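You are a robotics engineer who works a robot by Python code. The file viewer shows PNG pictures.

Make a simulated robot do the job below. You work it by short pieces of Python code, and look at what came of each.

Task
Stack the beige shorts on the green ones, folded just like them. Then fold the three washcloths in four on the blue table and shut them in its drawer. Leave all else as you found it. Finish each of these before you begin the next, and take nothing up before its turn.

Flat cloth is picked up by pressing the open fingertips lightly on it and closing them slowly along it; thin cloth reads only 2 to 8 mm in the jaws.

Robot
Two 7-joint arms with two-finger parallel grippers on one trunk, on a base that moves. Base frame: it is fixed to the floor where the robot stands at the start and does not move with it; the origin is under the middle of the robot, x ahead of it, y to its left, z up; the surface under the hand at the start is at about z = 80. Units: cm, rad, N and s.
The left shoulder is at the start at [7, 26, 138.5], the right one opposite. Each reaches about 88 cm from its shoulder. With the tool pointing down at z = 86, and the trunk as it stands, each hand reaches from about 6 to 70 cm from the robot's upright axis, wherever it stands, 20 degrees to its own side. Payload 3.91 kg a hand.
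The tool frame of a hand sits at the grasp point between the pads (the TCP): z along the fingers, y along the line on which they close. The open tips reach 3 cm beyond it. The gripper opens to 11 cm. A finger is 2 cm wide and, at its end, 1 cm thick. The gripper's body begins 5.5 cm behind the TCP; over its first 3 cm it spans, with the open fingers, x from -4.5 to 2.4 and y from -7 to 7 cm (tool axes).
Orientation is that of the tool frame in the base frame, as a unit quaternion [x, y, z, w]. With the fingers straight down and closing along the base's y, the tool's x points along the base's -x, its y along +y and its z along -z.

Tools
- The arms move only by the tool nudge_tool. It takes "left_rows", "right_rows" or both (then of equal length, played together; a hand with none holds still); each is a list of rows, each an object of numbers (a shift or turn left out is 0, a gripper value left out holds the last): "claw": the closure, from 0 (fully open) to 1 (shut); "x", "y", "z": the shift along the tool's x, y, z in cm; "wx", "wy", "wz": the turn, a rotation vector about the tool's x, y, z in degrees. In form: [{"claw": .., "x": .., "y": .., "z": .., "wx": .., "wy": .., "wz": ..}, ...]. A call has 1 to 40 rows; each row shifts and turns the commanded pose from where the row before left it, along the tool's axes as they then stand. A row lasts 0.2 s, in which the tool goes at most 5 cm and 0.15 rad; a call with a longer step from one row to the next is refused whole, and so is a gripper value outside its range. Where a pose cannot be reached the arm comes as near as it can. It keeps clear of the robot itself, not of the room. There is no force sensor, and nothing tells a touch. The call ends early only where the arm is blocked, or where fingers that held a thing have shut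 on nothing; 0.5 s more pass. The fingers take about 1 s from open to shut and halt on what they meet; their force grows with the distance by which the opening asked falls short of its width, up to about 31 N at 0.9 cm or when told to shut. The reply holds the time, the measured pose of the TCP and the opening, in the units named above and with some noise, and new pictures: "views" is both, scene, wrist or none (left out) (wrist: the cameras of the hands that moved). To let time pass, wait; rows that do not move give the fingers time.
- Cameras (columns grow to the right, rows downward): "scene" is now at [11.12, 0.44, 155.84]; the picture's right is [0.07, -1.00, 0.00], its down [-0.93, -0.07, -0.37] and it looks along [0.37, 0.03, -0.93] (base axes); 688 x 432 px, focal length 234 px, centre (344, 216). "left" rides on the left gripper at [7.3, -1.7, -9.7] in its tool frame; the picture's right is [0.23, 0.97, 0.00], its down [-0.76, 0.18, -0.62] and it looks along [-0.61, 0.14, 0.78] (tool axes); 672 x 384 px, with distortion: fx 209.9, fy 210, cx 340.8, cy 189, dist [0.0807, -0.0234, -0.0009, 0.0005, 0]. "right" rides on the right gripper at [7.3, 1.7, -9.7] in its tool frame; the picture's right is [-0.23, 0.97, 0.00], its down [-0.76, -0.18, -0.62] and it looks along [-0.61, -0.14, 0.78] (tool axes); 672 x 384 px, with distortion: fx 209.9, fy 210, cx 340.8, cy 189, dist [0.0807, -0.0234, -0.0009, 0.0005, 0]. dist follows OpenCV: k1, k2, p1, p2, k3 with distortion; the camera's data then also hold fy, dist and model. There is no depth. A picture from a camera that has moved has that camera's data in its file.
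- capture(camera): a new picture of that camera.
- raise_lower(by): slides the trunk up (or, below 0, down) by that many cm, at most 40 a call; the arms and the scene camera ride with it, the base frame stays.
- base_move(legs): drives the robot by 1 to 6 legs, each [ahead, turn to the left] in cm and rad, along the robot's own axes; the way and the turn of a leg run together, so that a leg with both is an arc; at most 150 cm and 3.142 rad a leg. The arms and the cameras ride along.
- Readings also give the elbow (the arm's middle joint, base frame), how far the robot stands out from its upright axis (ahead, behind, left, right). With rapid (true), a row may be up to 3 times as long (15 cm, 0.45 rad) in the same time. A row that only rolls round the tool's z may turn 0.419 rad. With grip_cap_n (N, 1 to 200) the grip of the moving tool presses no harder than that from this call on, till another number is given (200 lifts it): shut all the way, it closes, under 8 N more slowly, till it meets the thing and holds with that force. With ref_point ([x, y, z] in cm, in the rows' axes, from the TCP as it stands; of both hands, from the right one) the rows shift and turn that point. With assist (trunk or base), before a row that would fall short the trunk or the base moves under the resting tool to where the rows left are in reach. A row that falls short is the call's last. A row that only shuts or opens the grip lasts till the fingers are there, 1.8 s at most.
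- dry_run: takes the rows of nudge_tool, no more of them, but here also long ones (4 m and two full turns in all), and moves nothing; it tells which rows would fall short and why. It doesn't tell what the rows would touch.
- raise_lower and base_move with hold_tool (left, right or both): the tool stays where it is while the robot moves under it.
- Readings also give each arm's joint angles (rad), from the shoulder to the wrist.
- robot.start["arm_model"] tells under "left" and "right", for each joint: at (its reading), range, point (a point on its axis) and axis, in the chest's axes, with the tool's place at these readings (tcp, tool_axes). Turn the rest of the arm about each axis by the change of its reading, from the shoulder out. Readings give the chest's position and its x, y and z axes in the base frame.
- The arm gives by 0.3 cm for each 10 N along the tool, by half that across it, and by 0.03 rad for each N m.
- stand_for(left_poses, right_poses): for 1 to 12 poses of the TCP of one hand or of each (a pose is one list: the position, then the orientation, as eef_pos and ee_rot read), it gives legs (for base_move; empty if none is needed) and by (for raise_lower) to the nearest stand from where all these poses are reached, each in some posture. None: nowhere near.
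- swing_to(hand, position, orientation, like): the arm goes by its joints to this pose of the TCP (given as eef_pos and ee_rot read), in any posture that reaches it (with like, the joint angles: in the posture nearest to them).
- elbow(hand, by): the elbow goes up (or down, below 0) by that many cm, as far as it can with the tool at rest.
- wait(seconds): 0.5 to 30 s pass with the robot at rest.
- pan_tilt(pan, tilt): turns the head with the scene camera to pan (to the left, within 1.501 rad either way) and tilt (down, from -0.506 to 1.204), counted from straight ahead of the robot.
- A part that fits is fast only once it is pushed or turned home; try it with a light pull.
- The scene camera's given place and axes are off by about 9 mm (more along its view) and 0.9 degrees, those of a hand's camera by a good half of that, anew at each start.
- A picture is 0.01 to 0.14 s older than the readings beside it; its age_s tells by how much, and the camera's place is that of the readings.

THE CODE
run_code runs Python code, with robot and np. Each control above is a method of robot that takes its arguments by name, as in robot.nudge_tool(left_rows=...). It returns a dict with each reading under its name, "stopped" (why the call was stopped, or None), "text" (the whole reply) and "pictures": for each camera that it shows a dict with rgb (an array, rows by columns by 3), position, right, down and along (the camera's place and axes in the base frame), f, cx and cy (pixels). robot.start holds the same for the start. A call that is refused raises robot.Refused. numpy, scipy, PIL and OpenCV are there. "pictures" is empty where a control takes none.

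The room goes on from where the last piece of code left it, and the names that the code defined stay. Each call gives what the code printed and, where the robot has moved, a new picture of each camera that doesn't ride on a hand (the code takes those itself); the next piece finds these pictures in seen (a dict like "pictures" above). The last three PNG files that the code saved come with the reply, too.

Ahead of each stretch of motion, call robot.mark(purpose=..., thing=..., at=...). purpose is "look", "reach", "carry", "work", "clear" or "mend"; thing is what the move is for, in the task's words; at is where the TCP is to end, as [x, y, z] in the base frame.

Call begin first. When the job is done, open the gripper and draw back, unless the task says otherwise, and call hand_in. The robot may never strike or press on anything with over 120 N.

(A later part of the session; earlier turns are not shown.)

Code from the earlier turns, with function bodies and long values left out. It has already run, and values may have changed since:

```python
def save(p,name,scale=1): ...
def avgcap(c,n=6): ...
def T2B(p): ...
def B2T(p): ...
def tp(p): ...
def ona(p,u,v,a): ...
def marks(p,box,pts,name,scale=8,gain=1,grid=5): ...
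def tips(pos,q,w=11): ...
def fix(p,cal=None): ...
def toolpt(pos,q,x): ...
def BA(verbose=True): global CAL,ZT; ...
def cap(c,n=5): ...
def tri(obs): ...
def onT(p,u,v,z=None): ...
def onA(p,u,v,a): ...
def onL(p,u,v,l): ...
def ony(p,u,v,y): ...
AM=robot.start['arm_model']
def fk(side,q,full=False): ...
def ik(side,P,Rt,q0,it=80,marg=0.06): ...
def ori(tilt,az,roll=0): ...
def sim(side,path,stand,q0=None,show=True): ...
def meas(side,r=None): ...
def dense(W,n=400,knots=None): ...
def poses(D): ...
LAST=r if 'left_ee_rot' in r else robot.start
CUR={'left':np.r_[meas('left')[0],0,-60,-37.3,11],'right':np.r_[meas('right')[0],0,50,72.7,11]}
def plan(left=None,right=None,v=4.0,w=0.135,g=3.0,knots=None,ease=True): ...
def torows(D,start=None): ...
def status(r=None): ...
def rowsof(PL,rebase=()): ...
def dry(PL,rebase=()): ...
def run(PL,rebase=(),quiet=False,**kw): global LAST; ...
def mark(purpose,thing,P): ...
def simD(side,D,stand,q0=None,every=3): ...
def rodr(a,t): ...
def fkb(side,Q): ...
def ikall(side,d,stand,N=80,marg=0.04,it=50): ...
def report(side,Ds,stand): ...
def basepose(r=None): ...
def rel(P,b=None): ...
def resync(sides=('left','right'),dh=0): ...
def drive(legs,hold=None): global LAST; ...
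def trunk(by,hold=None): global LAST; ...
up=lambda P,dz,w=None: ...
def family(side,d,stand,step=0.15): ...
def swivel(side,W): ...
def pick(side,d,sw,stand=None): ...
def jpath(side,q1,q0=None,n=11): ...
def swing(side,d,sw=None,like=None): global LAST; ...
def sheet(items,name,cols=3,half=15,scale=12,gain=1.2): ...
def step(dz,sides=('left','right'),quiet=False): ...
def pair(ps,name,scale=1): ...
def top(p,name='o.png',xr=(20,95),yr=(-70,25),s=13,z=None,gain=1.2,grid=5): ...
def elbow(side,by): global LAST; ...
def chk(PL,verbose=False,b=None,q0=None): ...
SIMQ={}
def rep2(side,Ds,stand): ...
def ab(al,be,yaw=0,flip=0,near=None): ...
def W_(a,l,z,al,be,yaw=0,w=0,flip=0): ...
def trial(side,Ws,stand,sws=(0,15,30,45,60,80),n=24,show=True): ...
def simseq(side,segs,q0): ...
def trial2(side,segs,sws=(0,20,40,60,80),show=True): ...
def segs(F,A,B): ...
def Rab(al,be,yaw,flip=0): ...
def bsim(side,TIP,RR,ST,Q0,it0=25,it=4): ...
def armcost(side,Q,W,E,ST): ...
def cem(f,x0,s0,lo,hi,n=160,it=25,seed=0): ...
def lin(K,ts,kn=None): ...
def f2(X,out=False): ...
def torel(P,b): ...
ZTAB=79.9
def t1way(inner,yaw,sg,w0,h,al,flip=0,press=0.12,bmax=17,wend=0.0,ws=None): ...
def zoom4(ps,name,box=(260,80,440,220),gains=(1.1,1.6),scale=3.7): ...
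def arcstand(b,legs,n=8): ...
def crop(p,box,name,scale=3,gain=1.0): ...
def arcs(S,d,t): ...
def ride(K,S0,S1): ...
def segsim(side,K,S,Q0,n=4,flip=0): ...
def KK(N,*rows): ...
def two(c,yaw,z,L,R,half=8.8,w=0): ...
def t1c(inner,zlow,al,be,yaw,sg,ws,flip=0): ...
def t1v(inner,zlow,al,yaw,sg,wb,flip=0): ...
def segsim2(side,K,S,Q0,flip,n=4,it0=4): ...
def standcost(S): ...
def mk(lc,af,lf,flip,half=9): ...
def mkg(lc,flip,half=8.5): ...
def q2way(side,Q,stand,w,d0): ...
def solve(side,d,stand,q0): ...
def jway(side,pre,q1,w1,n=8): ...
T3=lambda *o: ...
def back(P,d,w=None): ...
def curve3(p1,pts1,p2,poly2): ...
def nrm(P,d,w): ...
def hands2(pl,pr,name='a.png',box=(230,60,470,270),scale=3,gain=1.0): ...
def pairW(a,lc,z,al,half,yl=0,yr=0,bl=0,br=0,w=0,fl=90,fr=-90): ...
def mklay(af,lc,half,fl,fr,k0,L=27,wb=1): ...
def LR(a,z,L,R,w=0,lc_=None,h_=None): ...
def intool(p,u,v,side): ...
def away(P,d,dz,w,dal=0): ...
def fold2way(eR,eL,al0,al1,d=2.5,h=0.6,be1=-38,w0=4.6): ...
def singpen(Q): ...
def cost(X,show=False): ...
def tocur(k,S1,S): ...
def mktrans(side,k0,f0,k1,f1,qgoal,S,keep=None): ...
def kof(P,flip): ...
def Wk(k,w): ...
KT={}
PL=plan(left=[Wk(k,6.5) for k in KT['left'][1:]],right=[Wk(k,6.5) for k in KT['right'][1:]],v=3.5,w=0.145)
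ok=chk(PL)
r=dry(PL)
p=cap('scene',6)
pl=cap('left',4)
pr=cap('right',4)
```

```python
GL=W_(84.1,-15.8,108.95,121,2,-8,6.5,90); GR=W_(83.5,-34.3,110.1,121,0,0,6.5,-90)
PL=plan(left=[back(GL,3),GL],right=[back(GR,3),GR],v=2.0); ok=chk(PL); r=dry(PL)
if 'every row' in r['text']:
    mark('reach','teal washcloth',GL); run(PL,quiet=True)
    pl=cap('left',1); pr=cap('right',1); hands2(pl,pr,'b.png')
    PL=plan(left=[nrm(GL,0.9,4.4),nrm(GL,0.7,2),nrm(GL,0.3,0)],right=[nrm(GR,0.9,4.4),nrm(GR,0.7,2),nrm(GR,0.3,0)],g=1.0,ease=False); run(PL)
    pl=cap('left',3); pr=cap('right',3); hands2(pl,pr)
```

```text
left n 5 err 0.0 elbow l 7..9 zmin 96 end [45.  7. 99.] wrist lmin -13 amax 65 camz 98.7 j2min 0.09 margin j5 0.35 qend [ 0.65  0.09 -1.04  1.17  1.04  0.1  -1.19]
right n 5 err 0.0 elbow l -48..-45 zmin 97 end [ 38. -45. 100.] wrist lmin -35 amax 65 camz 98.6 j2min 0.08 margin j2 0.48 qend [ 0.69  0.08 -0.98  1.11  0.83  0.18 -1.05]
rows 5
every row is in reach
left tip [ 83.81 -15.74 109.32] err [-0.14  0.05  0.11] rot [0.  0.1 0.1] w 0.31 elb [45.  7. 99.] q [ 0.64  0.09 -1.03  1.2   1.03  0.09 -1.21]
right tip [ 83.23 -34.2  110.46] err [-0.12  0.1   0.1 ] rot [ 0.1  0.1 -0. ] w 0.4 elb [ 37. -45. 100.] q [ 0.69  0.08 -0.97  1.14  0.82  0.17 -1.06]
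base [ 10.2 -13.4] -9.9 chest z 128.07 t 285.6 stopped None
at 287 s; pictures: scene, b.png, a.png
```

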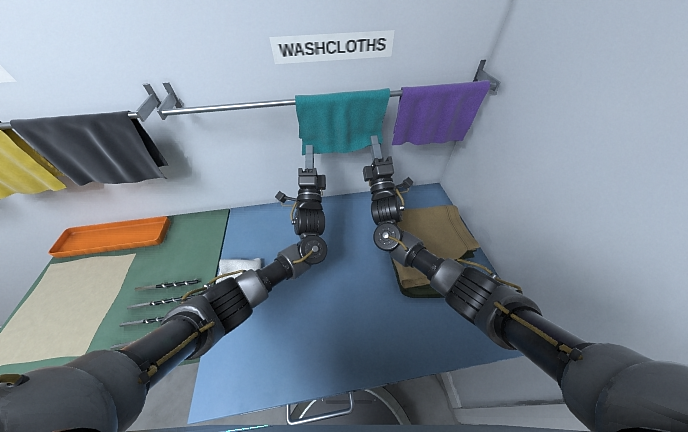

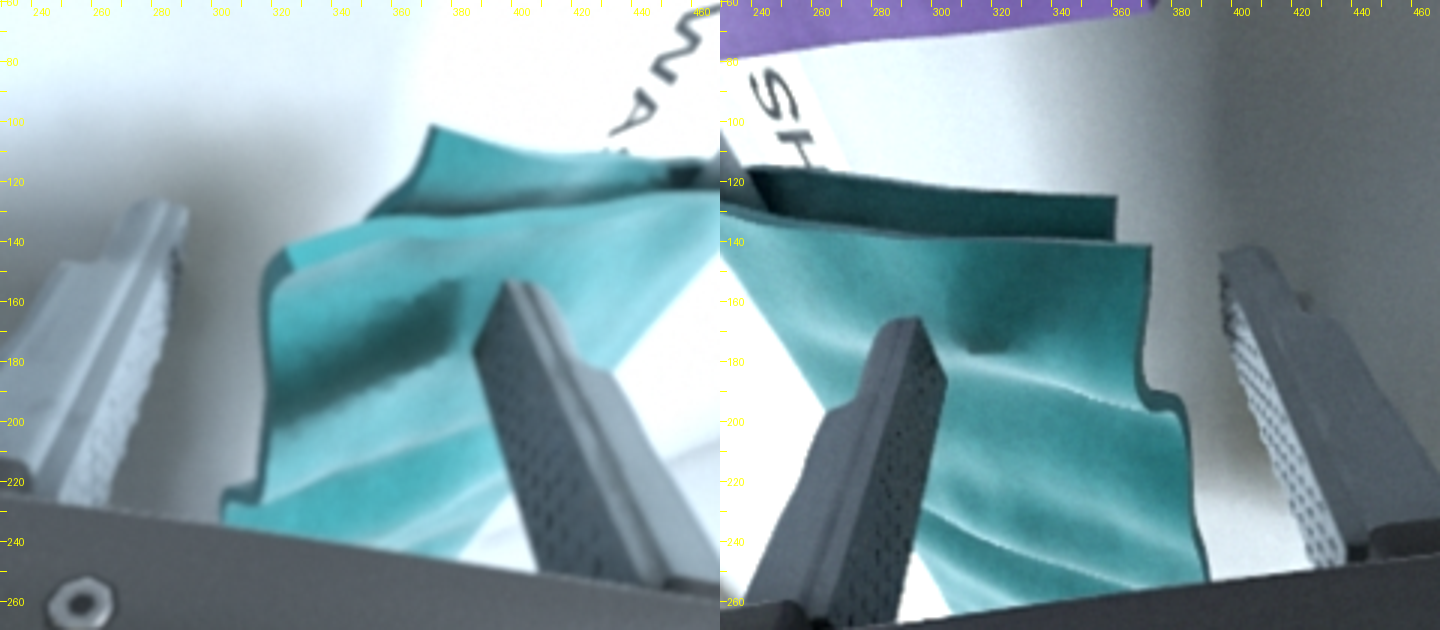

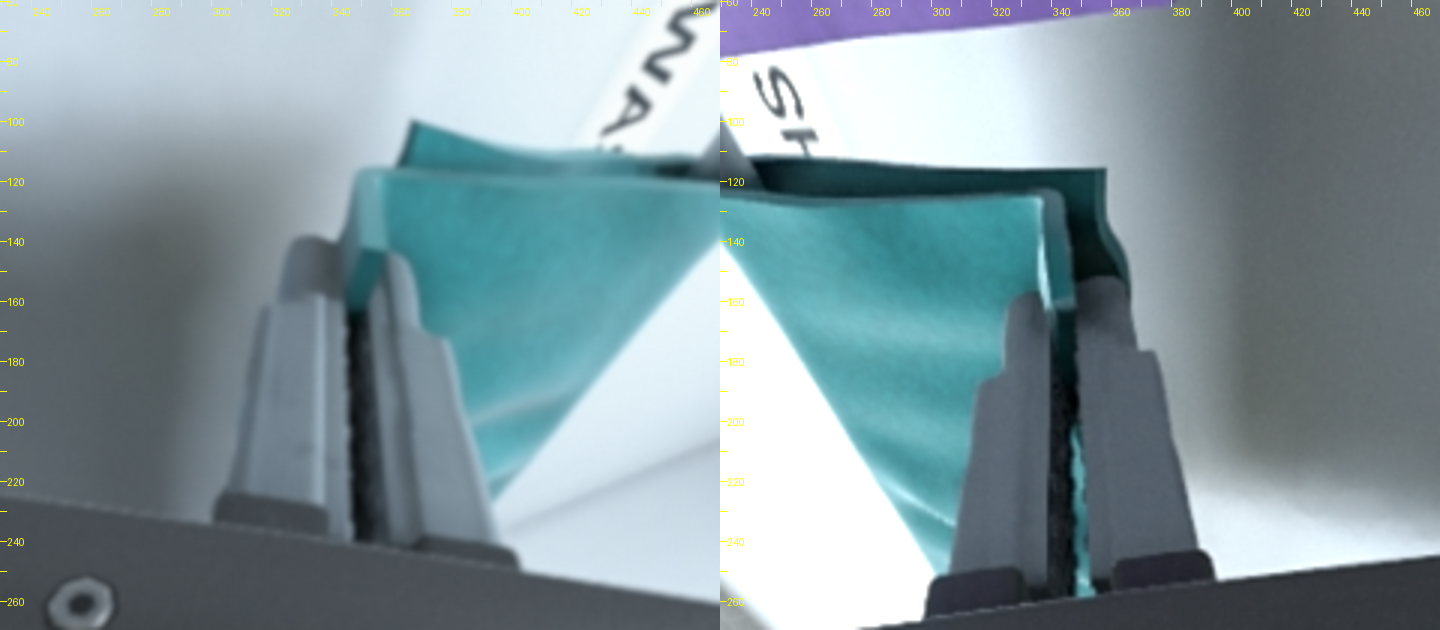

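```python
mark('carry','teal washcloth',W_(66,-3.3,94,62,0,0,0,90))
drive([[-16,float(np.radians(7))]])
p=cap('scene',3); marks(p,(285,110,415,225),[],'a.png',scale=7,gain=1.3)
lc=-13; h=9.7; af=52
k0={'left':kof(CUR['left'],90),'right':kof(CUR['right'],-90)}
x0=[95,0,-8,62,0,0,41,0,0]+[88,6,18,58,5,10,41,0,3]; s0=[10,8,8,10,8,8,4,6,6]*2; lo=[35,-35,-35,30,-35,-35,20,-25,-25]*2; hi=[115,35,35,90,35,35,46,25,25]*2
f=mklay(af,lc,h,90,-90,k0,L=29.5); bb=cem(f,x0,s0,lo,hi,n=160,it=20); print(bb[0]); o=f(bb[1][None],True)
```

```text
left tip [ 68.17  -4.81 109.22] err [0. 0. 0.] rot [ 0.  0. -0.] w 0.31 elb [27. 13. 99.] q [ 0.64  0.09 -1.03  1.2   1.03  0.09 -1.21]
right tip [ 69.88 -23.24 110.43] err [0. 0. 0.] rot [-0.  0. -0.] w 0.4 elb [ 26. -40. 100.] q [ 0.69  0.08 -0.97  1.14  0.82  0.17 -1.07]
base [ -5.5 -12.5] -2.7 chest z 128.07 t 289.0 stopped None
0.0802926103708573
left
[[ 68.  -5. 109. 121.   2.  -1.]
 [ 49.  -3. 110.  99.  -0.  -8.]
 [ 66.  -3.  94.  55.   1.  -0.]
 [ 54.  -3.  82.  41.  -1.  -1.]]
   [ 0.64  0.09 -1.03  1.2   1.03  0.09 -1.21] [27. 13. 99.] [49. -4. 98.] 0.0
   [ 0.33  0.29 -1.15  2.26  1.2  -0.46 -1.89] [17. 21. 93.] [ 27.  -0. 107.] 0.0
   [ 0.56  0.11 -0.77  1.59  0.65 -1.18 -1.41] [25. 14. 97.] [ 47.  -3. 106.] 0.0
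   [ 0.32  0.14 -0.81  1.68  0.69 -1.26 -1.4 ] [17. 16. 93.] [40. -3. 98.] 0.0
right
[[ 70. -23. 110. 121.  -0.   7.]
 [ 49. -23. 110.  90.   2.   4.]
 [ 66. -23.  94.  58.   1.   2.]
 [ 54. -23.  82.  41.  -0.   0.]]
   [ 0.69  0.08 -0.97  1.14  0.82  0.17 -1.06] [ 26. -40. 100.] [ 51. -26.  99.] 0.0
   [ 0.31  0.09 -1.04  2.27  1.22 -0.66 -2.08] [ 14. -40.  92.] [ 27. -24. 110.] 0.0
   [ 0.55  0.06 -0.72  1.54  0.42 -1.05 -1.3 ] [ 22. -40.  97.] [ 47. -24. 106.] 0.0
   [ 0.37  0.1  -0.84  1.62  0.54 -1.25 -1.3 ] [ 16. -41.  93.] [ 40. -23.  98.] 0.0
at 290 s; pictures: scene, a.png
```

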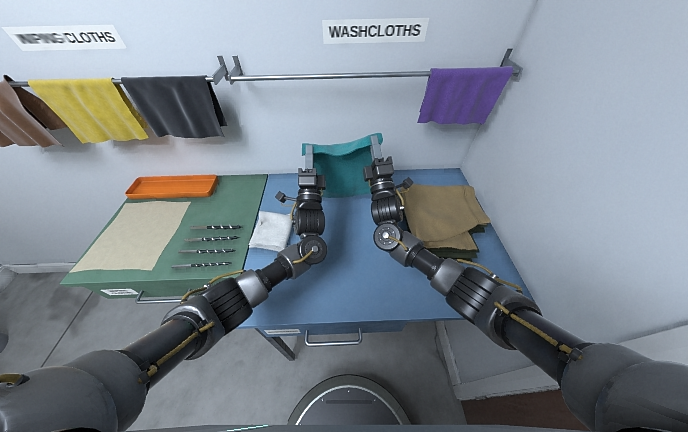

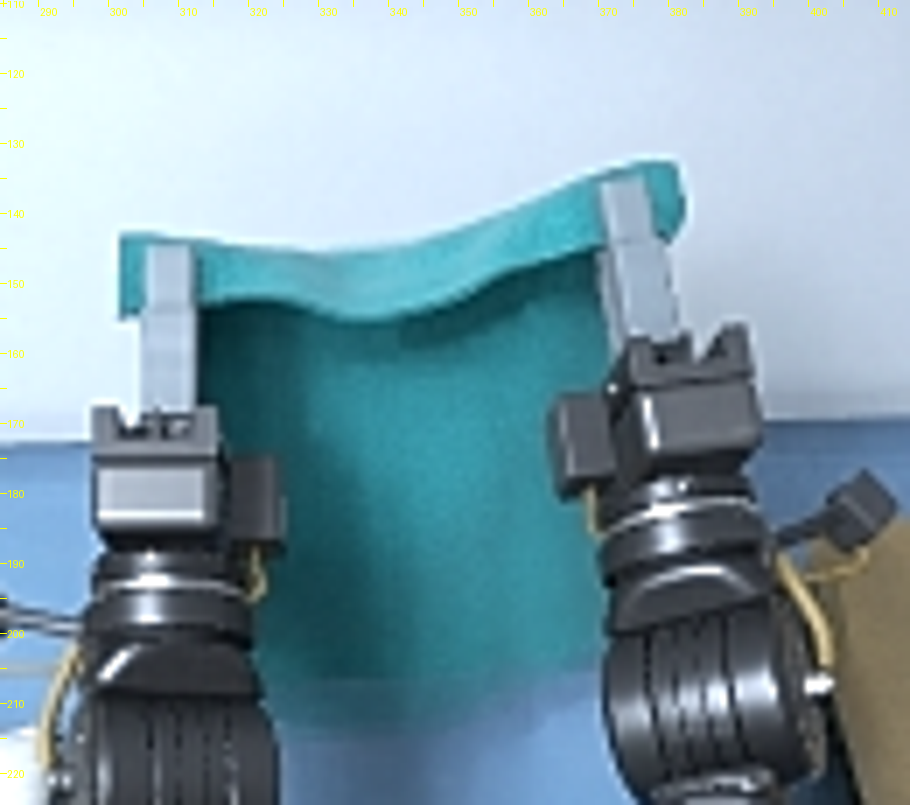

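```python
K=[LR(59,110.5,(112,1,-5),(106,1,6),0,-13.4,9.55),LR(49,110,(99,0,-8),(90,2,4)),LR(51.8,106.3,(91,0,-6),(84,2,4)),LR(58.5,101,(74,0,-3),(71,1,3)),LR(66.5,94.3,(56,1,0),(58,1,2))]
PL=plan(left=[k[0] for k in K],right=[k[1] for k in K],v=2.2); ok=chk(PL); r=dry(PL)
if ok and 'every row' in r['text']:
    mark('work','teal washcloth',K[-1][0]); run(PL)
    p=cap('scene',4); top(p,'o.png',xr=(40,85),yr=(-38,12),s=16,z=80.3,gain=1.2)
```

```text
left n 22 err 0.0 elbow l 13..21 zmin 93 end [25. 13. 97.] wrist lmin -4 amax 49 camz 100.7 j2min 0.08 margin j5 0.24 qend [ 0.56  0.08 -0.73  1.55  0.65 -1.14 -1.45]
right n 22 err 0.0 elbow l -46..-38 zmin 92 end [ 22. -38.  97.] wrist lmin -26 amax 51 camz 100.0 j2min 0.02 margin j5 0.25 qend [ 0.55  0.02 -0.65  1.51  0.4  -1.04 -1.35]
rows 22
every row is in reach
left tip [66.42 -3.33 94.38] err [-0.08 -0.03  0.08] rot [-0.1 -0.1  0.2] w 0.29 elb [25. 12. 97.] q [ 0.55  0.04 -0.68  1.55  0.69 -1.12 -1.54]
right tip [ 66.43 -22.68  94.35] err [-0.07  0.02  0.05] rot [ 0.2 -0.3  0.1] w 0.35 elb [ 22. -38.  97.] q [ 0.54  0.01 -0.64  1.51  0.4  -1.03 -1.37]
base [ -5.5 -12.5] -2.7 chest z 128.09 t 297.4 stopped None
at 298 s; pictures: scene, o.png
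```

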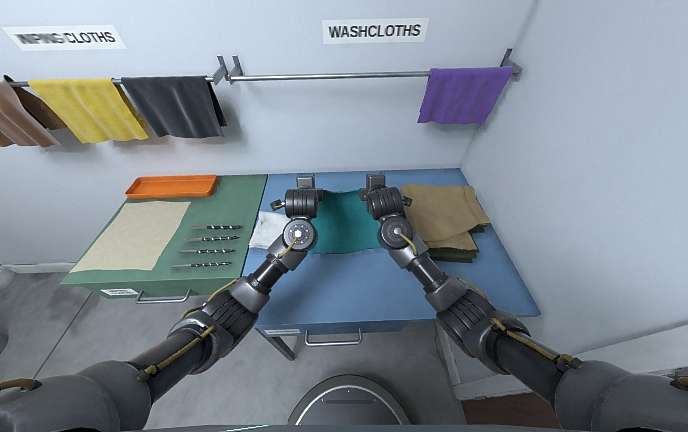

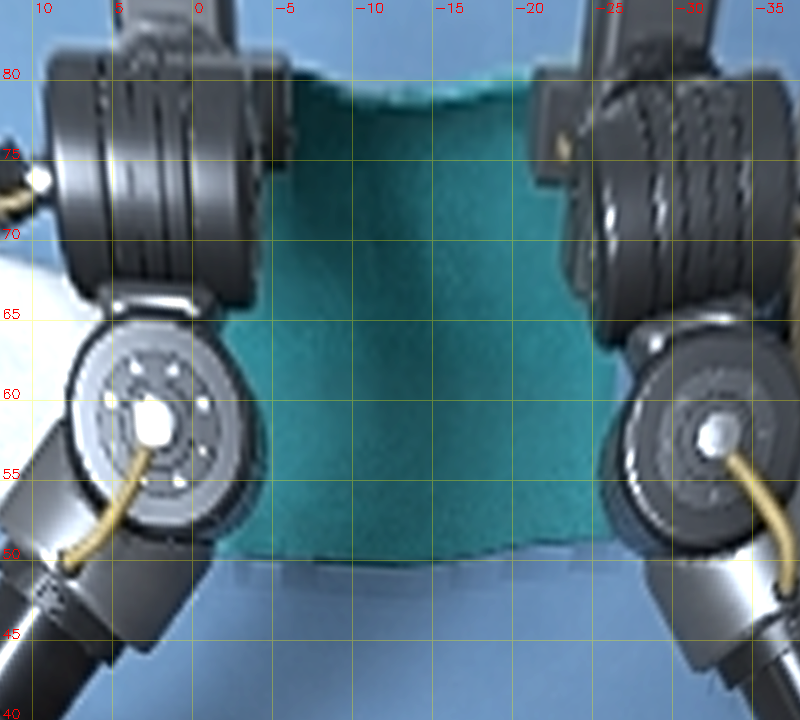

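```python
Lw=[W_(64.5,-3.4,91.5,51,0,0,0,90),W_(58.7,-3.5,87.8,46,0,0,0,90),W_(53.6,-3.7,84.0,43,0,0,0,90)]
Rw=[W_(64.9,-22.8,91.5,52,1,2,0,-90),W_(59.4,-23.1,87.8,46,0,2,0,-90),W_(54.5,-23.4,84.0,43,0,2,0,-90)]
PL=plan(left=Lw,right=Rw,v=1.8); ok=chk(PL); r=dry(PL)
if 'every row' in r['text'] and min(SIMQ[s][5] for s in SIMQ)>-1.42:
    mark('work','teal washcloth',W_(52.6,-3.7,81.6,42,0,0,0,90)); run(PL)
    p=cap('scene',4); pl=cap('left',3); pr=cap('right',3); hands2(pl,pr,box=(240,50,450,250),scale=3.4,gain=1.2); top(p,'o.png',xr=(40,85),yr=(-38,12),s=16,z=80.3,gain=1.2)
```

```text
left n 10 err 0.0 elbow l 12..16 zmin 94 end [19. 16. 94.] wrist lmin -4 amax 48 camz 92.9 j2min 0.03 margin j2 0.43 qend [ 0.38  0.15 -0.93  1.72  0.96 -1.29 -1.55]
right n 10 err 0.0 elbow l -41..-38 zmin 93 end [ 16. -41.  93.] wrist lmin -26 amax 48 camz 92.9 j2min -0.00 margin j2 0.40 qend [ 0.35  0.11 -0.78  1.69  0.52 -1.25 -1.37]
rows 10
every row is in reach
left tip [53.48 -3.72 84.04] err [-0.12 -0.02  0.04] rot [ 0.1 -0.2 -0. ] w 0.29 elb [19. 17. 94.] q [ 0.4   0.17 -0.98  1.72  0.98 -1.3  -1.52]
right tip [ 54.42 -23.41  84.05] err [-0.08 -0.01  0.05] rot [ 0.2  0.  -0.2] w 0.35 elb [ 15. -41.  93.] q [ 0.35  0.11 -0.79  1.69  0.53 -1.25 -1.37]
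base [ -5.5 -12.5] -2.7 chest z 128.09 t 300.2 stopped None
at 301 s; pictures: scene, a.png, o.png
```

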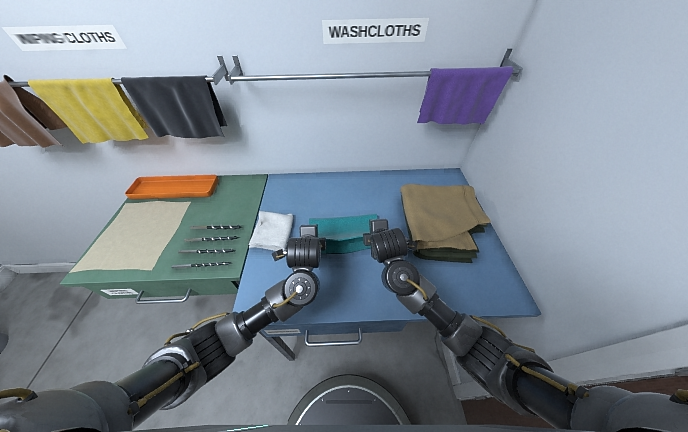

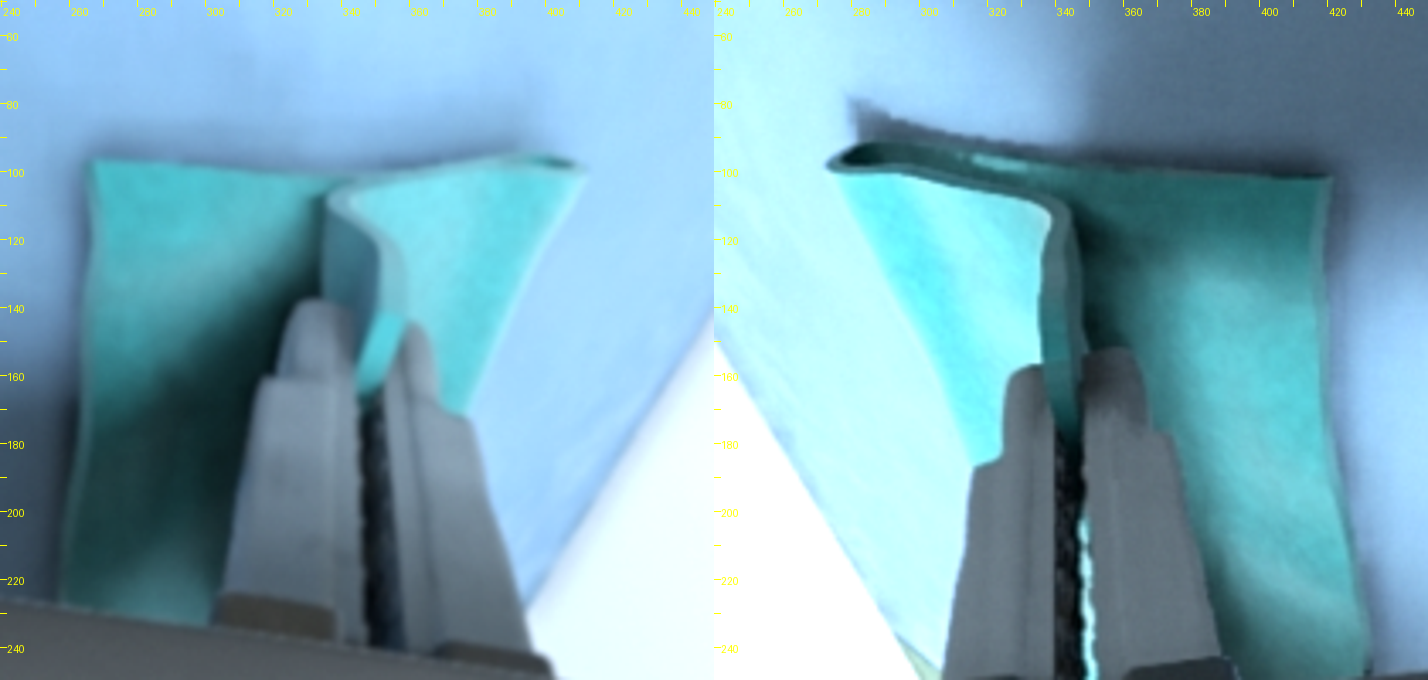

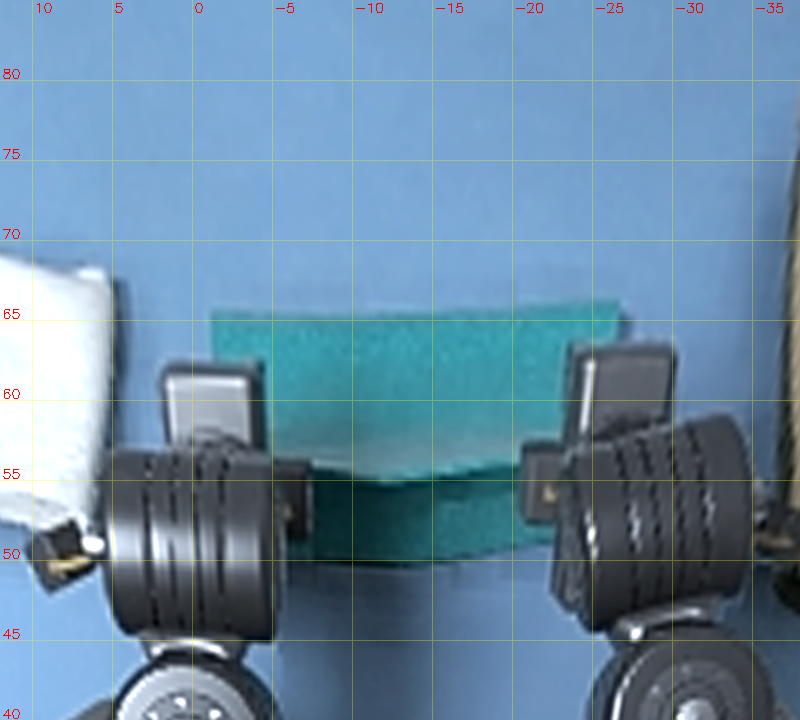

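```python
cL=onT(pl,266,97,80.3); cR=onT(pr,421.5,101,80.3); print(cL.round(1),cR.round(1),onT(pl,412,99,80.6).round(1),onT(pr,272,98,80.6).round(1))
EL=W_(cL[0]+2.1,cL[1]-2.5,81.55,42,0,0,0,90); ER=W_(cR[0]+2.3,cR[1]+2.6,81.55,42,0,2,0,-90); print(EL.round(1),ER.round(1))
def fold2LR(eL,eR,al0,al1,d=2.8,h=0.6,b0=25,be1=-18,w0=4.8):
    eR=np.array(eR,float); eL=np.array(eL,float); u=eL-eR; Ln=np.linalg.norm(u); u/=Ln; yaw=-np.degrees(np.arctan2(u[0],u[1]))
    T=t1way(eL-d*u,yaw,-1,w0,h,al0,press=0.08,bmax=b0)
    c=(eR+eL)/2; r=Ln/2-d; arc=[]
    for s,z,f in ((0.88,3.6,0.1),(0.45,7.3,0.3),(-0.1,8.2,0.55),(-0.62,5.6,0.8),(-0.9,3.4,0.95)):
        q=c+s*r*u; arc.append(W_(q[0],q[1],ZTAB+z+0.5,al0+(al1-al0)*f+6*np.sin(np.pi*f),-b0+(be1+b0)*f,yaw))
    return T,arc,yaw
T,arc,yaw=fold2LR((57.7,-1.2),(58.7,-26.3),36,36)
OL,OR=nrm(EL,1.0,2.3),nrm(ER,1.0,2.3)
c0={s:CUR[s].copy() for s in CUR}; q0={s:solve(s,d,basepose(),LAST[s+'_joint angles'])[0] for s,d in (('left',OL),('right',OR))}
CUR['left'],CUR['right']=OL,OR
Lw=[away(OL,2.8,0.8,2.3,3),W_(50.5,-2,86,50,-4,-6,3.5,78),W_(54.5,-1,87,46,-8,-4,4.8,35),up(T[0],3.2),up(T[0],0.5)]
Rw=[away(OR,2.8,0.8,2.3,3),W_(48,-25,87,56,0,0,3,-90),W_(46,-28,92,68,0,-3,4,-90),W_(44,-33,97,78,0,-8,5,-90),W_(44,-36,100,84,0,-12,5,-90)]
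PL=plan(left=Lw,right=Rw,v=2.6,w=0.145); chk(PL,3,q0=q0); q1={s:SIMQ[s].copy() for s in SIMQ}
CUR['left']=up(T[0],0.5); P2=plan(left=T+arc,g=0.6,v=2.2); chk(P2,3,q0=q1)
for s in c0: CUR[s]=c0[s]
```

```text
[50.3 -1.5 80.3] [ 51.2 -26.4  80.3] [66.4 -2.  80.6] [ 67.6 -25.7  80.6]
[52.4 -4.  81.6 42.   0.  90.   0. ] [ 53.5 -23.8  81.6  42.    2.  -90.    0. ]
left n 17 err 0.0 elbow l 3..21 zmin 91 end [15.  3. 94.] wrist lmin -4 amax 45 camz 87.6 j2min -0.25 margin j2 0.15 qend [ 0.28 -0.25 -0.19  1.56  0.66 -1.15 -0.39]
   [53. -4. 82. 42.  0. 90.  2.] [ 0.35  0.14 -0.91  1.69  0.89 -1.26 -1.49] [18. 15. 93.]
   [50. -3. 85. 48. -5. 84.  3.] [ 0.31  0.25 -1.02  1.87  0.99 -1.2  -1.44] [16. 20. 93.]
   [ 52.  -1.  87.  49. -11.  57.   4.] [ 0.15  0.17 -0.62  1.95  0.5  -1.17 -0.97] [11. 18. 91.]
   [ 54.  -1.  87.  47. -12.  32.   5.] [ 0.13 -0.02 -0.36  1.9   0.37 -1.2  -0.74] [11. 11. 91.]
   [ 56.  -1.  86.  43. -10.   8.   5.] [ 0.21 -0.13 -0.29  1.8   0.55 -1.24 -0.59] [13.  7. 92.]
   [ 58.  -2.  84.  37.  -7. -11.   5.] [ 0.31 -0.2  -0.28  1.61  0.8  -1.24 -0.42] [17.  4. 94.]
right n 17 err 0.0 elbow l -48..-41 zmin 92 end [  6. -48.  92.] wrist lmin -31 amax 39 camz 91.3 j2min 0.10 margin j5 0.06 qend [ 0.12  0.32 -1.04  2.28  1.41 -0.49 -1.99]
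   [ 54. -24.  82.  42.   2. -90.   2.] [ 0.32  0.1  -0.74  1.66  0.48 -1.21 -1.37] [ 15. -41.  93.]
   [ 49. -24.  85.  50.   1. -90.   3.] [ 0.37  0.26 -1.14  1.85  1.   -1.17 -1.47] [ 15. -46.  94.]
   [ 47. -26.  89.  61.  -1. -90.   3.] [ 0.35  0.26 -1.26  1.98  1.41 -0.98 -1.77] [ 14. -46.  93.]
   [ 46. -27.  91.  66.  -2. -90.   4.] [ 0.27  0.26 -1.19  2.06  1.41 -0.84 -1.86] [ 11. -46.  92.]
   [ 45. -30.  94.  72.  -5. -90.   4.] [ 0.19  0.27 -1.14  2.15  1.41 -0.71 -1.93] [  9. -46.  92.]
   [ 44. -33.  97.  78.  -8. -90.   5.] [ 0.13  0.3  -1.08  2.24  1.41 -0.58 -1.98] [  6. -47.  92.]
  !! right arm may change posture
left n 21 err 0.0 elbow l -2..4 zmin 94 end [19. -2. 97.] wrist lmin -18 amax 45 camz 87.1 j2min -0.34 margin j2 0.06 qend [ 0.43 -0.34 -0.55  1.24  0.49 -1.04  0.3 ]
   [ 58.  -2.  81.  37.  -7. -11.   5.] [ 0.28 -0.25 -0.19  1.56  0.66 -1.15 -0.39] [15.  3. 94.]
   [ 58.  -2.  81.  37. -10. -15.   4.] [ 0.27 -0.29 -0.12  1.55  0.58 -1.13 -0.36] [15.  2. 94.]
   [ 58.  -3.  81.  39. -19. -27.   2.] [ 0.24 -0.34  0.05  1.58  0.27 -1.14 -0.18] [14.  0. 94.]
   [ 58.  -4.  81.  43. -28. -38.   0.] [ 0.24 -0.34  0.21  1.58 -0.17 -1.15  0.15] [14.  1. 94.]
   [ 58.  -7.  86.  45. -24. -35.   0.] [ 0.23 -0.29 -0.05  1.69  0.06 -1.19  0.18] [14.  2. 94.]
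   [ 58. -12.  88.  46. -20. -31.   0.] [ 0.3  -0.22 -0.4   1.64  0.41 -1.17  0.21] [16.  4. 94.]
   [ 58. -18.  87.  44. -20. -29.   0.] [ 0.38 -0.26 -0.55  1.46  0.52 -1.11  0.24] [18.  1. 96.]
   [ 59. -23.  84.  41. -20. -29.   0.] [ 0.43 -0.34 -0.55  1.24  0.49 -1.04  0.3 ] [19. -2. 97.]
at 301 s; pictures: none, as the robot has not moved
```

```python
PL=plan(left=[EL],right=[ER],v=1.2); chk(PL); run(PL,quiet=True)
mark('clear','teal washcloth',away(OL,5,5,3))
run(plan(left=[OL],right=[OR],g=1.2,ease=False),quiet=True)
Lw=[away(OL,2.8,0.8,2.3,2),W_(48.5,-1,87,50,-6,-10,3.5,85)]; Rw=[away(OR,2.8,0.8,2.3,2),W_(48.5,-27,87,53,3,8,3.5,-85)]
PL=plan(left=Lw,right=Rw,v=2.2); ok=chk(PL); r=dry(PL)
if 'every row' in r['text']: run(PL)
p=cap('scene',5); top(p,'o.png',xr=(40,85),yr=(-38,12),s=16,z=80.6,gain=1.2)
```

```text
left n 4 err 0.0 elbow l 16..16 zmin 93 end [17. 16. 93.] wrist lmin -4 amax 39 camz 90.6 j2min 0.14 margin j5 0.52 qend [ 0.33  0.14 -0.93  1.69  0.9  -1.25 -1.49]
right n 4 err 0.0 elbow l -41..-41 zmin 93 end [ 14. -41.  93.] wrist lmin -26 amax 39 camz 90.6 j2min 0.11 margin j2 0.51 qend [ 0.31  0.11 -0.76  1.66  0.49 -1.2  -1.36]
left n 6 err 0.0 elbow l 16..23 zmin 92 end [10. 23. 92.] wrist lmin -4 amax 38 camz 91.3 j2min 0.14 margin j5 0.29 qend [ 0.12  0.32 -0.68  2.06  0.31 -1.17 -1.09]
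right n 6 err 0.0 elbow l -48..-41 zmin 92 end [  8. -48.  92.] wrist lmin -33 amax 39 camz 91.3 j2min 0.10 margin j4 0.50 qend [ 0.15  0.31 -0.72  2.01  0.36 -1.1  -1.19]
rows 6
every row is in reach
left tip [48.38 -0.99 87.08] err [-0.12  0.01  0.08] rot [-0.3 -0.  -0.3] w 3.59 elb [10. 22. 92.] q [ 0.1   0.3  -0.63  2.07  0.27 -1.17 -1.11]
right tip [ 48.4  -26.93  87.04] err [-0.1   0.07  0.04] rot [-0.1 -0.1 -0.1] w 3.34 elb [  8. -48.  92.] q [ 0.14  0.3  -0.72  2.02  0.38 -1.1  -1.21]
base [ -5.5 -12.5] -2.7 chest z 128.03 t 305.3 stopped None
at 305 s; pictures: scene, o.png
```

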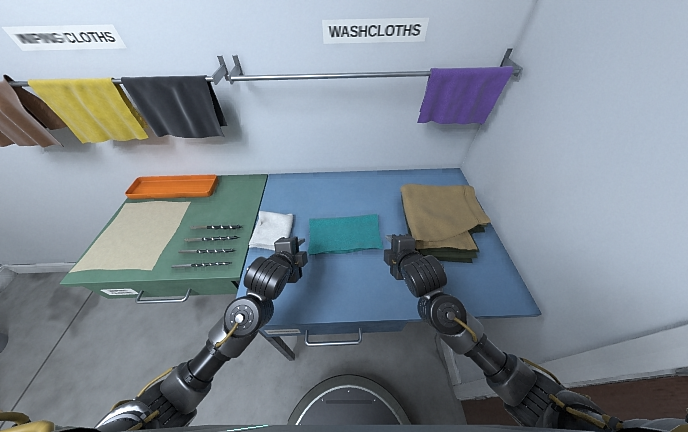

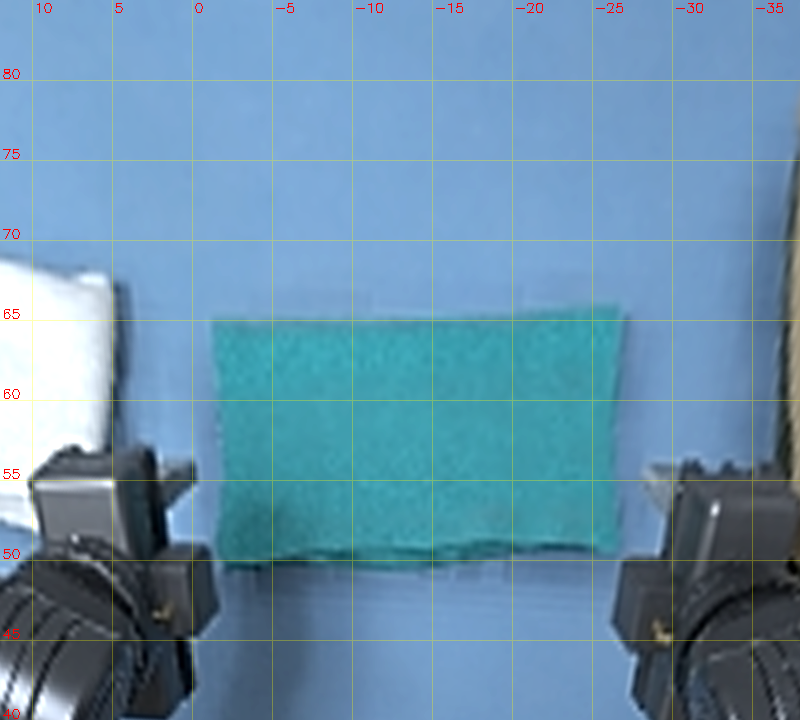

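```python
print(status())
```

```text
left tip [48.38 -0.99 87.08] err [-0.12  0.01  0.08] rot [-0.3 -0.  -0.3] w 3.59 elb [10. 22. 92.] q [ 0.1   0.3  -0.63  2.07  0.27 -1.17 -1.11]
right tip [ 48.4  -26.93  87.04] err [-0.1   0.07  0.04] rot [-0.1 -0.1 -0.1] w 3.34 elb [  8. -48.  92.] q [ 0.14  0.3  -0.72  2.02  0.38 -1.1  -1.21]
base [ -5.5 -12.5] -2.7 chest z 128.03 t 305.3 stopped None
None
at 305 s; pictures: none, as the robot has not moved
```

```python
ps=cap('scene'); save(ps,'s.png'); top(ps,'o.png',xr=(20,95),yr=(-70,25),s=11)
```

```text
at 305 s; pictures: s.png, o.png
```

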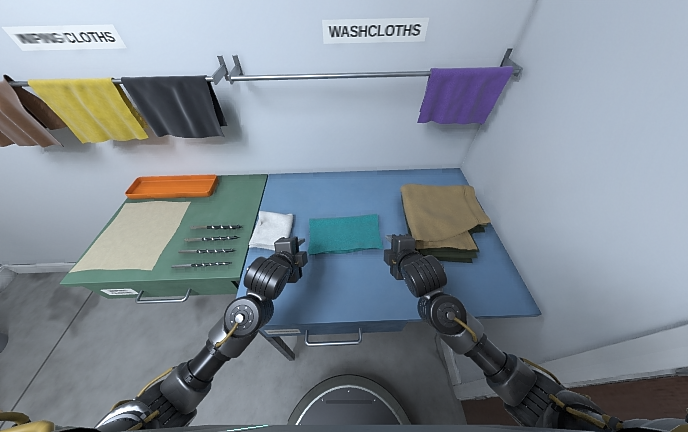

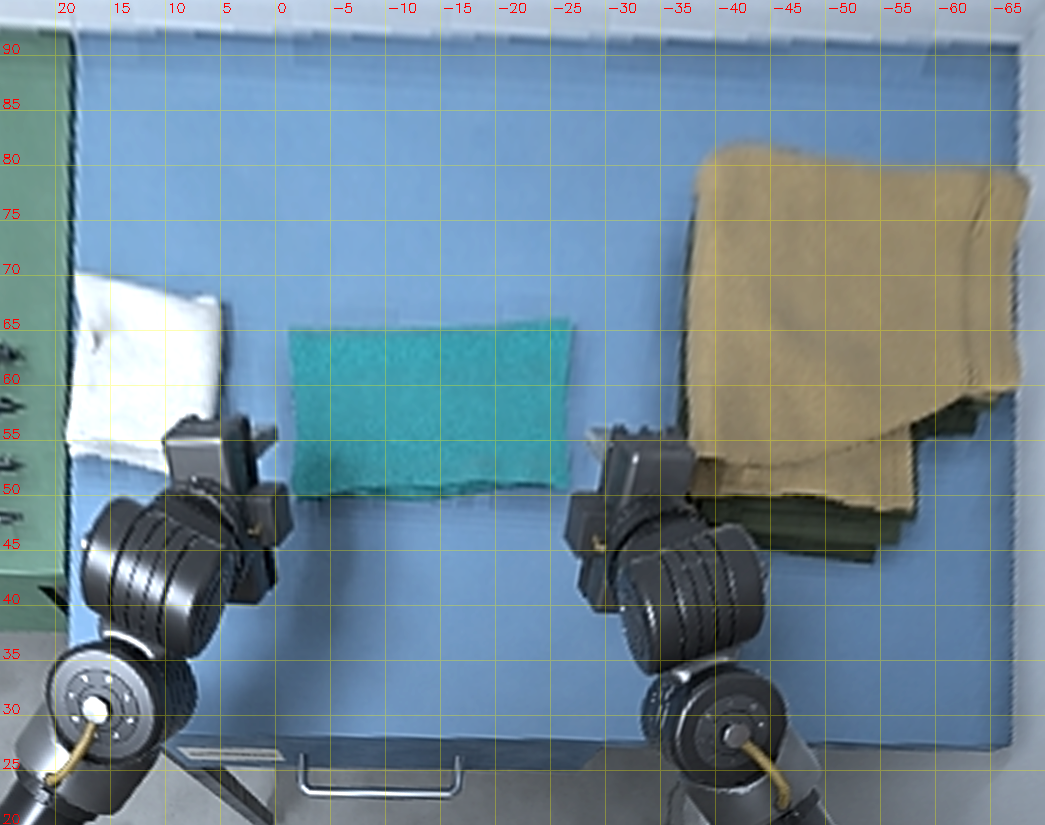

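```python
eL=(57.6,-1.5); eR=(58.3,-26.5)
S=basepose(); print(S)
for al in (55,65,75):
    T,arc,yaw=fold2LR(eL,eR,al,al)
    print(al,yaw); family('left',T[0],S); family('left',arc[-1],S)
print(np.array(T).round(1)); print(np.array(arc).round(1))
print(AM['left']['range'],AM['right']['range'])
```

```text
[ -5.27700569 -12.15516808  -2.72658197 128.03      ]
55 1.6038627711549214
left [58. -2. 81. 55. -3. -8.]
  sw -29 [ 0.1  -0.36 -0.03  1.6   0.32 -0.68 -0.33] elb [ 9. -0. 93.]
  sw -15 [ 0.11 -0.2  -0.23  1.6   0.41 -0.72 -0.14] elb [10.  5. 92.]
  sw  -0 [ 0.15 -0.05 -0.44  1.59  0.48 -0.78  0.07] elb [11. 10. 91.]
  sw  15 [ 0.23  0.11 -0.66  1.59  0.55 -0.84  0.29] elb [14. 15. 92.]
  sw  30 [ 0.33  0.24 -0.89  1.58  0.58 -0.91  0.52] elb [17. 19. 93.]
  sw  45 [ 0.47  0.34 -1.13  1.58  0.58 -0.98  0.77] elb [21. 23. 96.]
  sw  60 [ 0.62  0.41 -1.38  1.59  0.54 -1.05  1.05] elb [25. 25. 99.]
  sw  75 [ 0.8   0.45 -1.63  1.59  0.45 -1.11  1.36] elb [ 29.  26. 103.]
  sw  90 [ 0.99  0.44 -1.88  1.6   0.27 -1.16  1.74] elb [ 33.  26. 108.]
  sw 105 [ 1.16  0.38 -2.1   1.61  0.05 -1.18  2.15] elb [ 36.  24. 112.]
  sw 119 [ 1.29  0.29 -2.27  1.61 -0.17 -1.17  2.53] elb [ 38.  21. 116.]
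left [ 58. -23.  84.  58. -10. -22.]
  sw -12 [ 0.32 -0.36 -0.65  1.21  0.67 -0.6   0.23] elb [15. -2. 96.]
  sw   0 [ 0.38 -0.27 -0.82  1.2   0.7  -0.69  0.41] elb [18.  0. 96.]
  sw  15 [ 0.48 -0.18 -1.03  1.2   0.71 -0.81  0.64] elb [21.  3. 96.]
  sw  29 [ 0.57 -0.11 -1.22  1.2   0.68 -0.91  0.87] elb [24.  6. 97.]
  sw  45 [ 0.69 -0.04 -1.42  1.22  0.59 -1.02  1.17] elb [27.  8. 99.]
  sw  60 [ 0.82 -0.   -1.59  1.25  0.43 -1.1   1.5 ] elb [ 30.   9. 102.]
  sw  75 [ 0.96  0.   -1.75  1.27  0.17 -1.15  1.9 ] elb [ 33.   9. 106.]
  sw  90 [ 1.08 -0.02 -1.89  1.27 -0.11 -1.16  2.31] elb [ 36.   8. 109.]
  sw 106 [ 1.2  -0.1  -2.04  1.25 -0.39 -1.11  2.73] elb [ 37.   5. 113.]
  sw 116 [ 1.27 -0.16 -2.14  1.23 -0.51 -1.07  2.96] elb [ 37.   3. 115.]
65 1.6038627711549214
left [58. -2. 81. 65. -2. -7.]
  sw -30 [ 0.04 -0.36 -0.01  1.56  0.2  -0.42 -0.26] elb [ 7.  0. 93.]
  sw -16 [ 0.06 -0.2  -0.23  1.55  0.36 -0.46 -0.09] elb [ 8.  5. 91.]
  sw   0 [ 0.11 -0.03 -0.48  1.54  0.52 -0.52  0.11] elb [10. 11. 91.]
  sw  15 [ 0.2   0.11 -0.72  1.53  0.65 -0.59  0.29] elb [13. 15. 91.]
  sw  31 [ 0.32  0.23 -0.99  1.51  0.77 -0.69  0.49] elb [16. 19. 93.]
  sw  45 [ 0.45  0.31 -1.24  1.5   0.86 -0.79  0.67] elb [20. 21. 95.]
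  sw  58 [ 0.59  0.35 -1.49  1.49  0.91 -0.89  0.85] elb [24. 23. 98.]
  sw  79 [ 0.81  0.37 -1.87  1.48  0.94 -1.05  1.15] elb [ 29.  23. 102.]
  sw  92 [ 0.95  0.35 -2.1   1.49  0.89 -1.15  1.39] elb [ 32.  22. 106.]
  sw 105 [ 1.09  0.3  -2.29  1.51  0.76 -1.24  1.68] elb [ 35.  21. 109.]
  sw 122 [ 1.25  0.22 -2.48  1.55  0.37 -1.32  2.23] elb [ 38.  18. 114.]
left [ 58. -23.  84.  67.  -6. -20.]
  sw -12 [ 0.31 -0.36 -0.72  1.1   0.74 -0.36  0.3 ] elb [15. -2. 96.]
  sw  -0 [ 0.37 -0.29 -0.9   1.08  0.81 -0.47  0.47] elb [17. -0. 96.]
  sw  15 [ 0.47 -0.21 -1.14  1.07  0.88 -0.62  0.67] elb [20.  2. 96.]
  sw  29 [ 0.57 -0.16 -1.35  1.06  0.9  -0.76  0.87] elb [23.  4. 97.]
  sw  45 [ 0.68 -0.11 -1.57  1.06  0.88 -0.92  1.11] elb [26.  5. 99.]
  sw  59 [ 0.79 -0.09 -1.76  1.09  0.8  -1.05  1.35] elb [ 29.   6. 101.]
  sw  76 [ 0.93 -0.08 -1.95  1.13  0.61 -1.18  1.7 ] elb [ 32.   6. 105.]
  sw  91 [ 1.04 -0.09 -2.07  1.18  0.31 -1.25  2.09] elb [ 34.   6. 108.]
  sw 105 [ 1.15 -0.14 -2.16  1.19 -0.1  -1.27  2.57] elb [ 36.   4. 111.]
  sw 118 [ 1.22 -0.22 -2.24  1.17 -0.42 -1.24  2.96] elb [ 36.   1. 114.]
75 1.6038627711549214
left [58. -2. 81. 75. -0. -7.]
  sw -30 [ 0.01 -0.34 -0.01  1.47  0.14 -0.15 -0.21] elb [ 6.  1. 92.]
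  sw -15 [ 0.04 -0.18 -0.26  1.46  0.35 -0.18 -0.02] elb [ 7.  6. 91.]
  sw  -0 [ 0.09 -0.03 -0.52  1.44  0.55 -0.25  0.16] elb [ 9. 11. 91.]
  sw  15 [ 0.19  0.1  -0.79  1.42  0.74 -0.34  0.34] elb [12. 15. 91.]
  sw  30 [ 0.31  0.2  -1.06  1.39  0.9  -0.46  0.51] elb [16. 18. 93.]
  sw  43 [ 0.43  0.26 -1.31  1.36  1.02 -0.58  0.66] elb [19. 19. 94.]
  sw  61 [ 0.59  0.29 -1.64  1.33  1.15 -0.75  0.84] elb [24. 20. 97.]
  sw  73 [ 0.71  0.29 -1.87  1.31  1.21 -0.88  0.98] elb [27. 20. 99.]
  sw  90 [ 0.87  0.25 -2.18  1.3   1.26 -1.07  1.18] elb [ 30.  19. 103.]
  sw 104 [ 0.98  0.19 -2.42  1.3   1.25 -1.23  1.38] elb [ 33.  17. 105.]
left [ 58. -23.  84.  77.  -3. -19.]
  sw  -8 [ 0.36 -0.36 -0.88  0.9   0.88 -0.17  0.51] elb [16. -3. 96.]
  sw   0 [ 0.41 -0.32 -1.03  0.87  0.95 -0.27  0.63] elb [18. -2. 97.]
  sw  15 [ 0.5  -0.27 -1.28  0.83  1.02 -0.46  0.82] elb [20. -0. 97.]
  sw  29 [ 0.59 -0.24 -1.52  0.81  1.05 -0.65  1.01] elb [22.  1. 98.]
  sw  45 [ 0.68 -0.21 -1.74  0.82  1.04 -0.84  1.19] elb [25.  1. 99.]
  sw  59 [ 0.77 -0.2  -1.93  0.84  0.99 -1.01  1.38] elb [ 27.   2. 101.]
  sw  73 [ 0.85 -0.19 -2.09  0.89  0.9  -1.14  1.58] elb [ 29.   2. 103.]
  sw  91 [ 0.98 -0.2  -2.25  0.98  0.65 -1.3   1.95] elb [ 32.   2. 106.]
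  sw 105 [ 1.08 -0.22 -2.32  1.05  0.24 -1.37  2.39] elb [ 34.   2. 109.]
  sw 120 [ 1.15 -0.29 -2.35  1.04 -0.31 -1.37  2.95] elb [ 34.  -1. 112.]
[[ 57.6  -1.9  81.1  75.1  -0.2  -7.    4.8]
 [ 57.6  -2.2  81.1  75.1  -0.4  -7.8   4.3]
 [ 57.6  -2.4  81.1  75.2  -0.6  -8.7   3.8]
 [ 57.6  -2.7  81.1  75.2  -1.   -9.9   3.3]
 [ 57.6  -2.9  81.1  75.3  -1.4 -11.5   2.8]
 [ 57.6  -3.2  81.1  75.4  -1.9 -13.8   2.3]
 [ 57.7  -3.4  81.1  75.6  -2.8 -17.2   1.8]
 [ 57.7  -3.7  81.1  76.1  -4.1 -22.7   1.3]
 [ 57.7  -4.   81.3  76.4  -4.9 -25.8   0. ]]
[[ 57.7  -5.5  84.   78.   -3.9 -24.9   0. ]
 [ 57.8  -9.6  87.7  80.7  -2.4 -23.2   0. ]
 [ 58.  -15.   88.6  81.5  -1.7 -21.4   0. ]
 [ 58.1 -20.   86.   79.2  -2.3 -19.8   0. ]
 [ 58.2 -22.7  83.8  76.7  -2.9 -18.9   0. ]]
[[-1.15192, 2.96706], [-0.40143, 2.56563], [-2.56563, 2.56563], [0.03491, 2.51327], [-1.46608, 1.46608], [-2.00713, 2.00713], [-3.00197, 3.00197]] [[-1.15192, 2.96706], [-0.40143, 2.56563], [-2.56563, 2.56563], [0.03491, 2.51327], [-1.46608, 1.46608], [-2.00713, 2.00713], [-3.00197, 3.00197]]
at 305 s; pictures: none, as the robot has not moved
```

```python
for al0,al1 in ((30,35),(36,40)):
    T,arc,yaw=fold2LR(eL,eR,al0,al1)
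    print(al0,al1); family('left',T[0],S); family('left',arc[-1],S)
```

```text
30 35
left [ 58.  -2.  81.  31. -10. -13.]
  sw -28 [ 0.37 -0.36 -0.05  1.47  0.89 -1.18 -0.73] elb [18. -1. 96.]
  sw -16 [ 0.34 -0.24 -0.2   1.5   0.73 -1.26 -0.43] elb [18.  3. 95.]
  sw   0 [ 0.33 -0.07 -0.32  1.54  0.31 -1.34  0.12] elb [18.  9. 93.]
  sw  15 [ 0.38  0.07 -0.37  1.54 -0.29 -1.34  0.78] elb [20. 14. 94.]
  sw  30 [ 0.49  0.18 -0.49  1.5  -0.71 -1.27  1.32] elb [23. 18. 96.]
  sw  45 [ 0.61  0.27 -0.68  1.47 -0.9  -1.17  1.68] elb [26. 21. 99.]
  sw  62 [ 0.76  0.35 -0.95  1.46 -0.96 -1.04  1.98] elb [ 30.  23. 103.]
  sw  75 [ 0.9   0.39 -1.2   1.46 -0.95 -0.93  2.18] elb [ 32.  24. 107.]
  sw  91 [ 1.07  0.4  -1.51  1.47 -0.89 -0.8   2.4 ] elb [ 35.  24. 111.]
  sw 100 [ 1.18  0.39 -1.69  1.48 -0.84 -0.74  2.51] elb [ 37.  23. 114.]
  sw 124 [ 1.42  0.28 -2.14  1.5  -0.67 -0.58  2.81] elb [ 40.  20. 121.]
left [ 58. -23.  84.  40. -22. -30.]
  sw -10 [ 0.43 -0.36 -0.52  1.24  0.49 -1.06  0.25] elb [19. -2. 97.]
  sw   0 [ 0.46 -0.28 -0.62  1.26  0.37 -1.11  0.48] elb [21.  1. 97.]
  sw  15 [ 0.53 -0.16 -0.76  1.28  0.12 -1.15  0.87] elb [23.  4. 97.]
  sw  29 [ 0.62 -0.08 -0.88  1.27 -0.14 -1.14  1.25] elb [26.  7. 99.]
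  sw  45 [ 0.75 -0.02 -1.03  1.26 -0.4  -1.1   1.66] elb [ 30.   9. 102.]
  sw  60 [ 0.89  0.02 -1.22  1.23 -0.57 -1.02  2.01] elb [ 33.  10. 105.]
  sw  75 [ 1.01  0.02 -1.41  1.22 -0.65 -0.92  2.29] elb [ 35.  10. 108.]
  sw  88 [ 1.13  0.   -1.61  1.21 -0.69 -0.82  2.52] elb [ 37.   9. 112.]
36 40
left [ 58.  -2.  81.  37.  -8. -11.]
  sw -28 [ 0.28 -0.36 -0.05  1.54  0.7  -1.09 -0.59] elb [15. -1. 95.]
  sw -15 [ 0.27 -0.23 -0.21  1.55  0.61 -1.15 -0.32] elb [15.  4. 93.]
  sw  -0 [ 0.28 -0.07 -0.36  1.57  0.4  -1.22  0.07] elb [16.  9. 93.]
  sw  15 [ 0.33  0.09 -0.48  1.58  0.07 -1.25  0.54] elb [18. 15. 93.]
  sw  30 [ 0.42  0.22 -0.61  1.58 -0.29 -1.23  1.04] elb [21. 19. 95.]
  sw  45 [ 0.55  0.32 -0.78  1.56 -0.54 -1.18  1.47] elb [24. 22. 98.]
  sw  60 [ 0.7   0.39 -1.01  1.54 -0.68 -1.1   1.8 ] elb [ 28.  24. 102.]
  sw  75 [ 0.87  0.43 -1.26  1.54 -0.74 -1.02  2.08] elb [ 31.  25. 106.]
  sw  90 [ 1.05  0.43 -1.55  1.54 -0.74 -0.92  2.33] elb [ 34.  25. 110.]
  sw 119 [ 1.36  0.32 -2.09  1.55 -0.64 -0.75  2.75] elb [ 39.  21. 119.]
left [ 58. -23.  84.  44. -18. -27.]
  sw -11 [ 0.39 -0.36 -0.55  1.25  0.56 -0.95  0.22] elb [18. -2. 97.]
  sw  -0 [ 0.44 -0.27 -0.68  1.26  0.48 -1.01  0.43] elb [20.  1. 97.]
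  sw  15 [ 0.51 -0.16 -0.84  1.28  0.32 -1.08  0.76] elb [22.  4. 97.]
  sw  30 [ 0.61 -0.07 -0.99  1.29  0.1  -1.11  1.14] elb [26.  7. 98.]
  sw  45 [ 0.73  0.   -1.14  1.29 -0.15 -1.11  1.54] elb [ 29.   9. 101.]
  sw  60 [ 0.86  0.03 -1.3   1.28 -0.35 -1.07  1.91] elb [ 32.  10. 104.]
  sw  75 [ 1.    0.03 -1.48  1.26 -0.5  -1.    2.23] elb [ 35.  10. 108.]
  sw  90 [ 1.13  0.   -1.68  1.25 -0.59 -0.91  2.52] elb [ 37.   9. 112.]
  sw 106 [ 1.27 -0.06 -1.92  1.24 -0.63 -0.8   2.81] elb [ 38.   7. 116.]
at 305 s; pictures: none, as the robot has not moved
```

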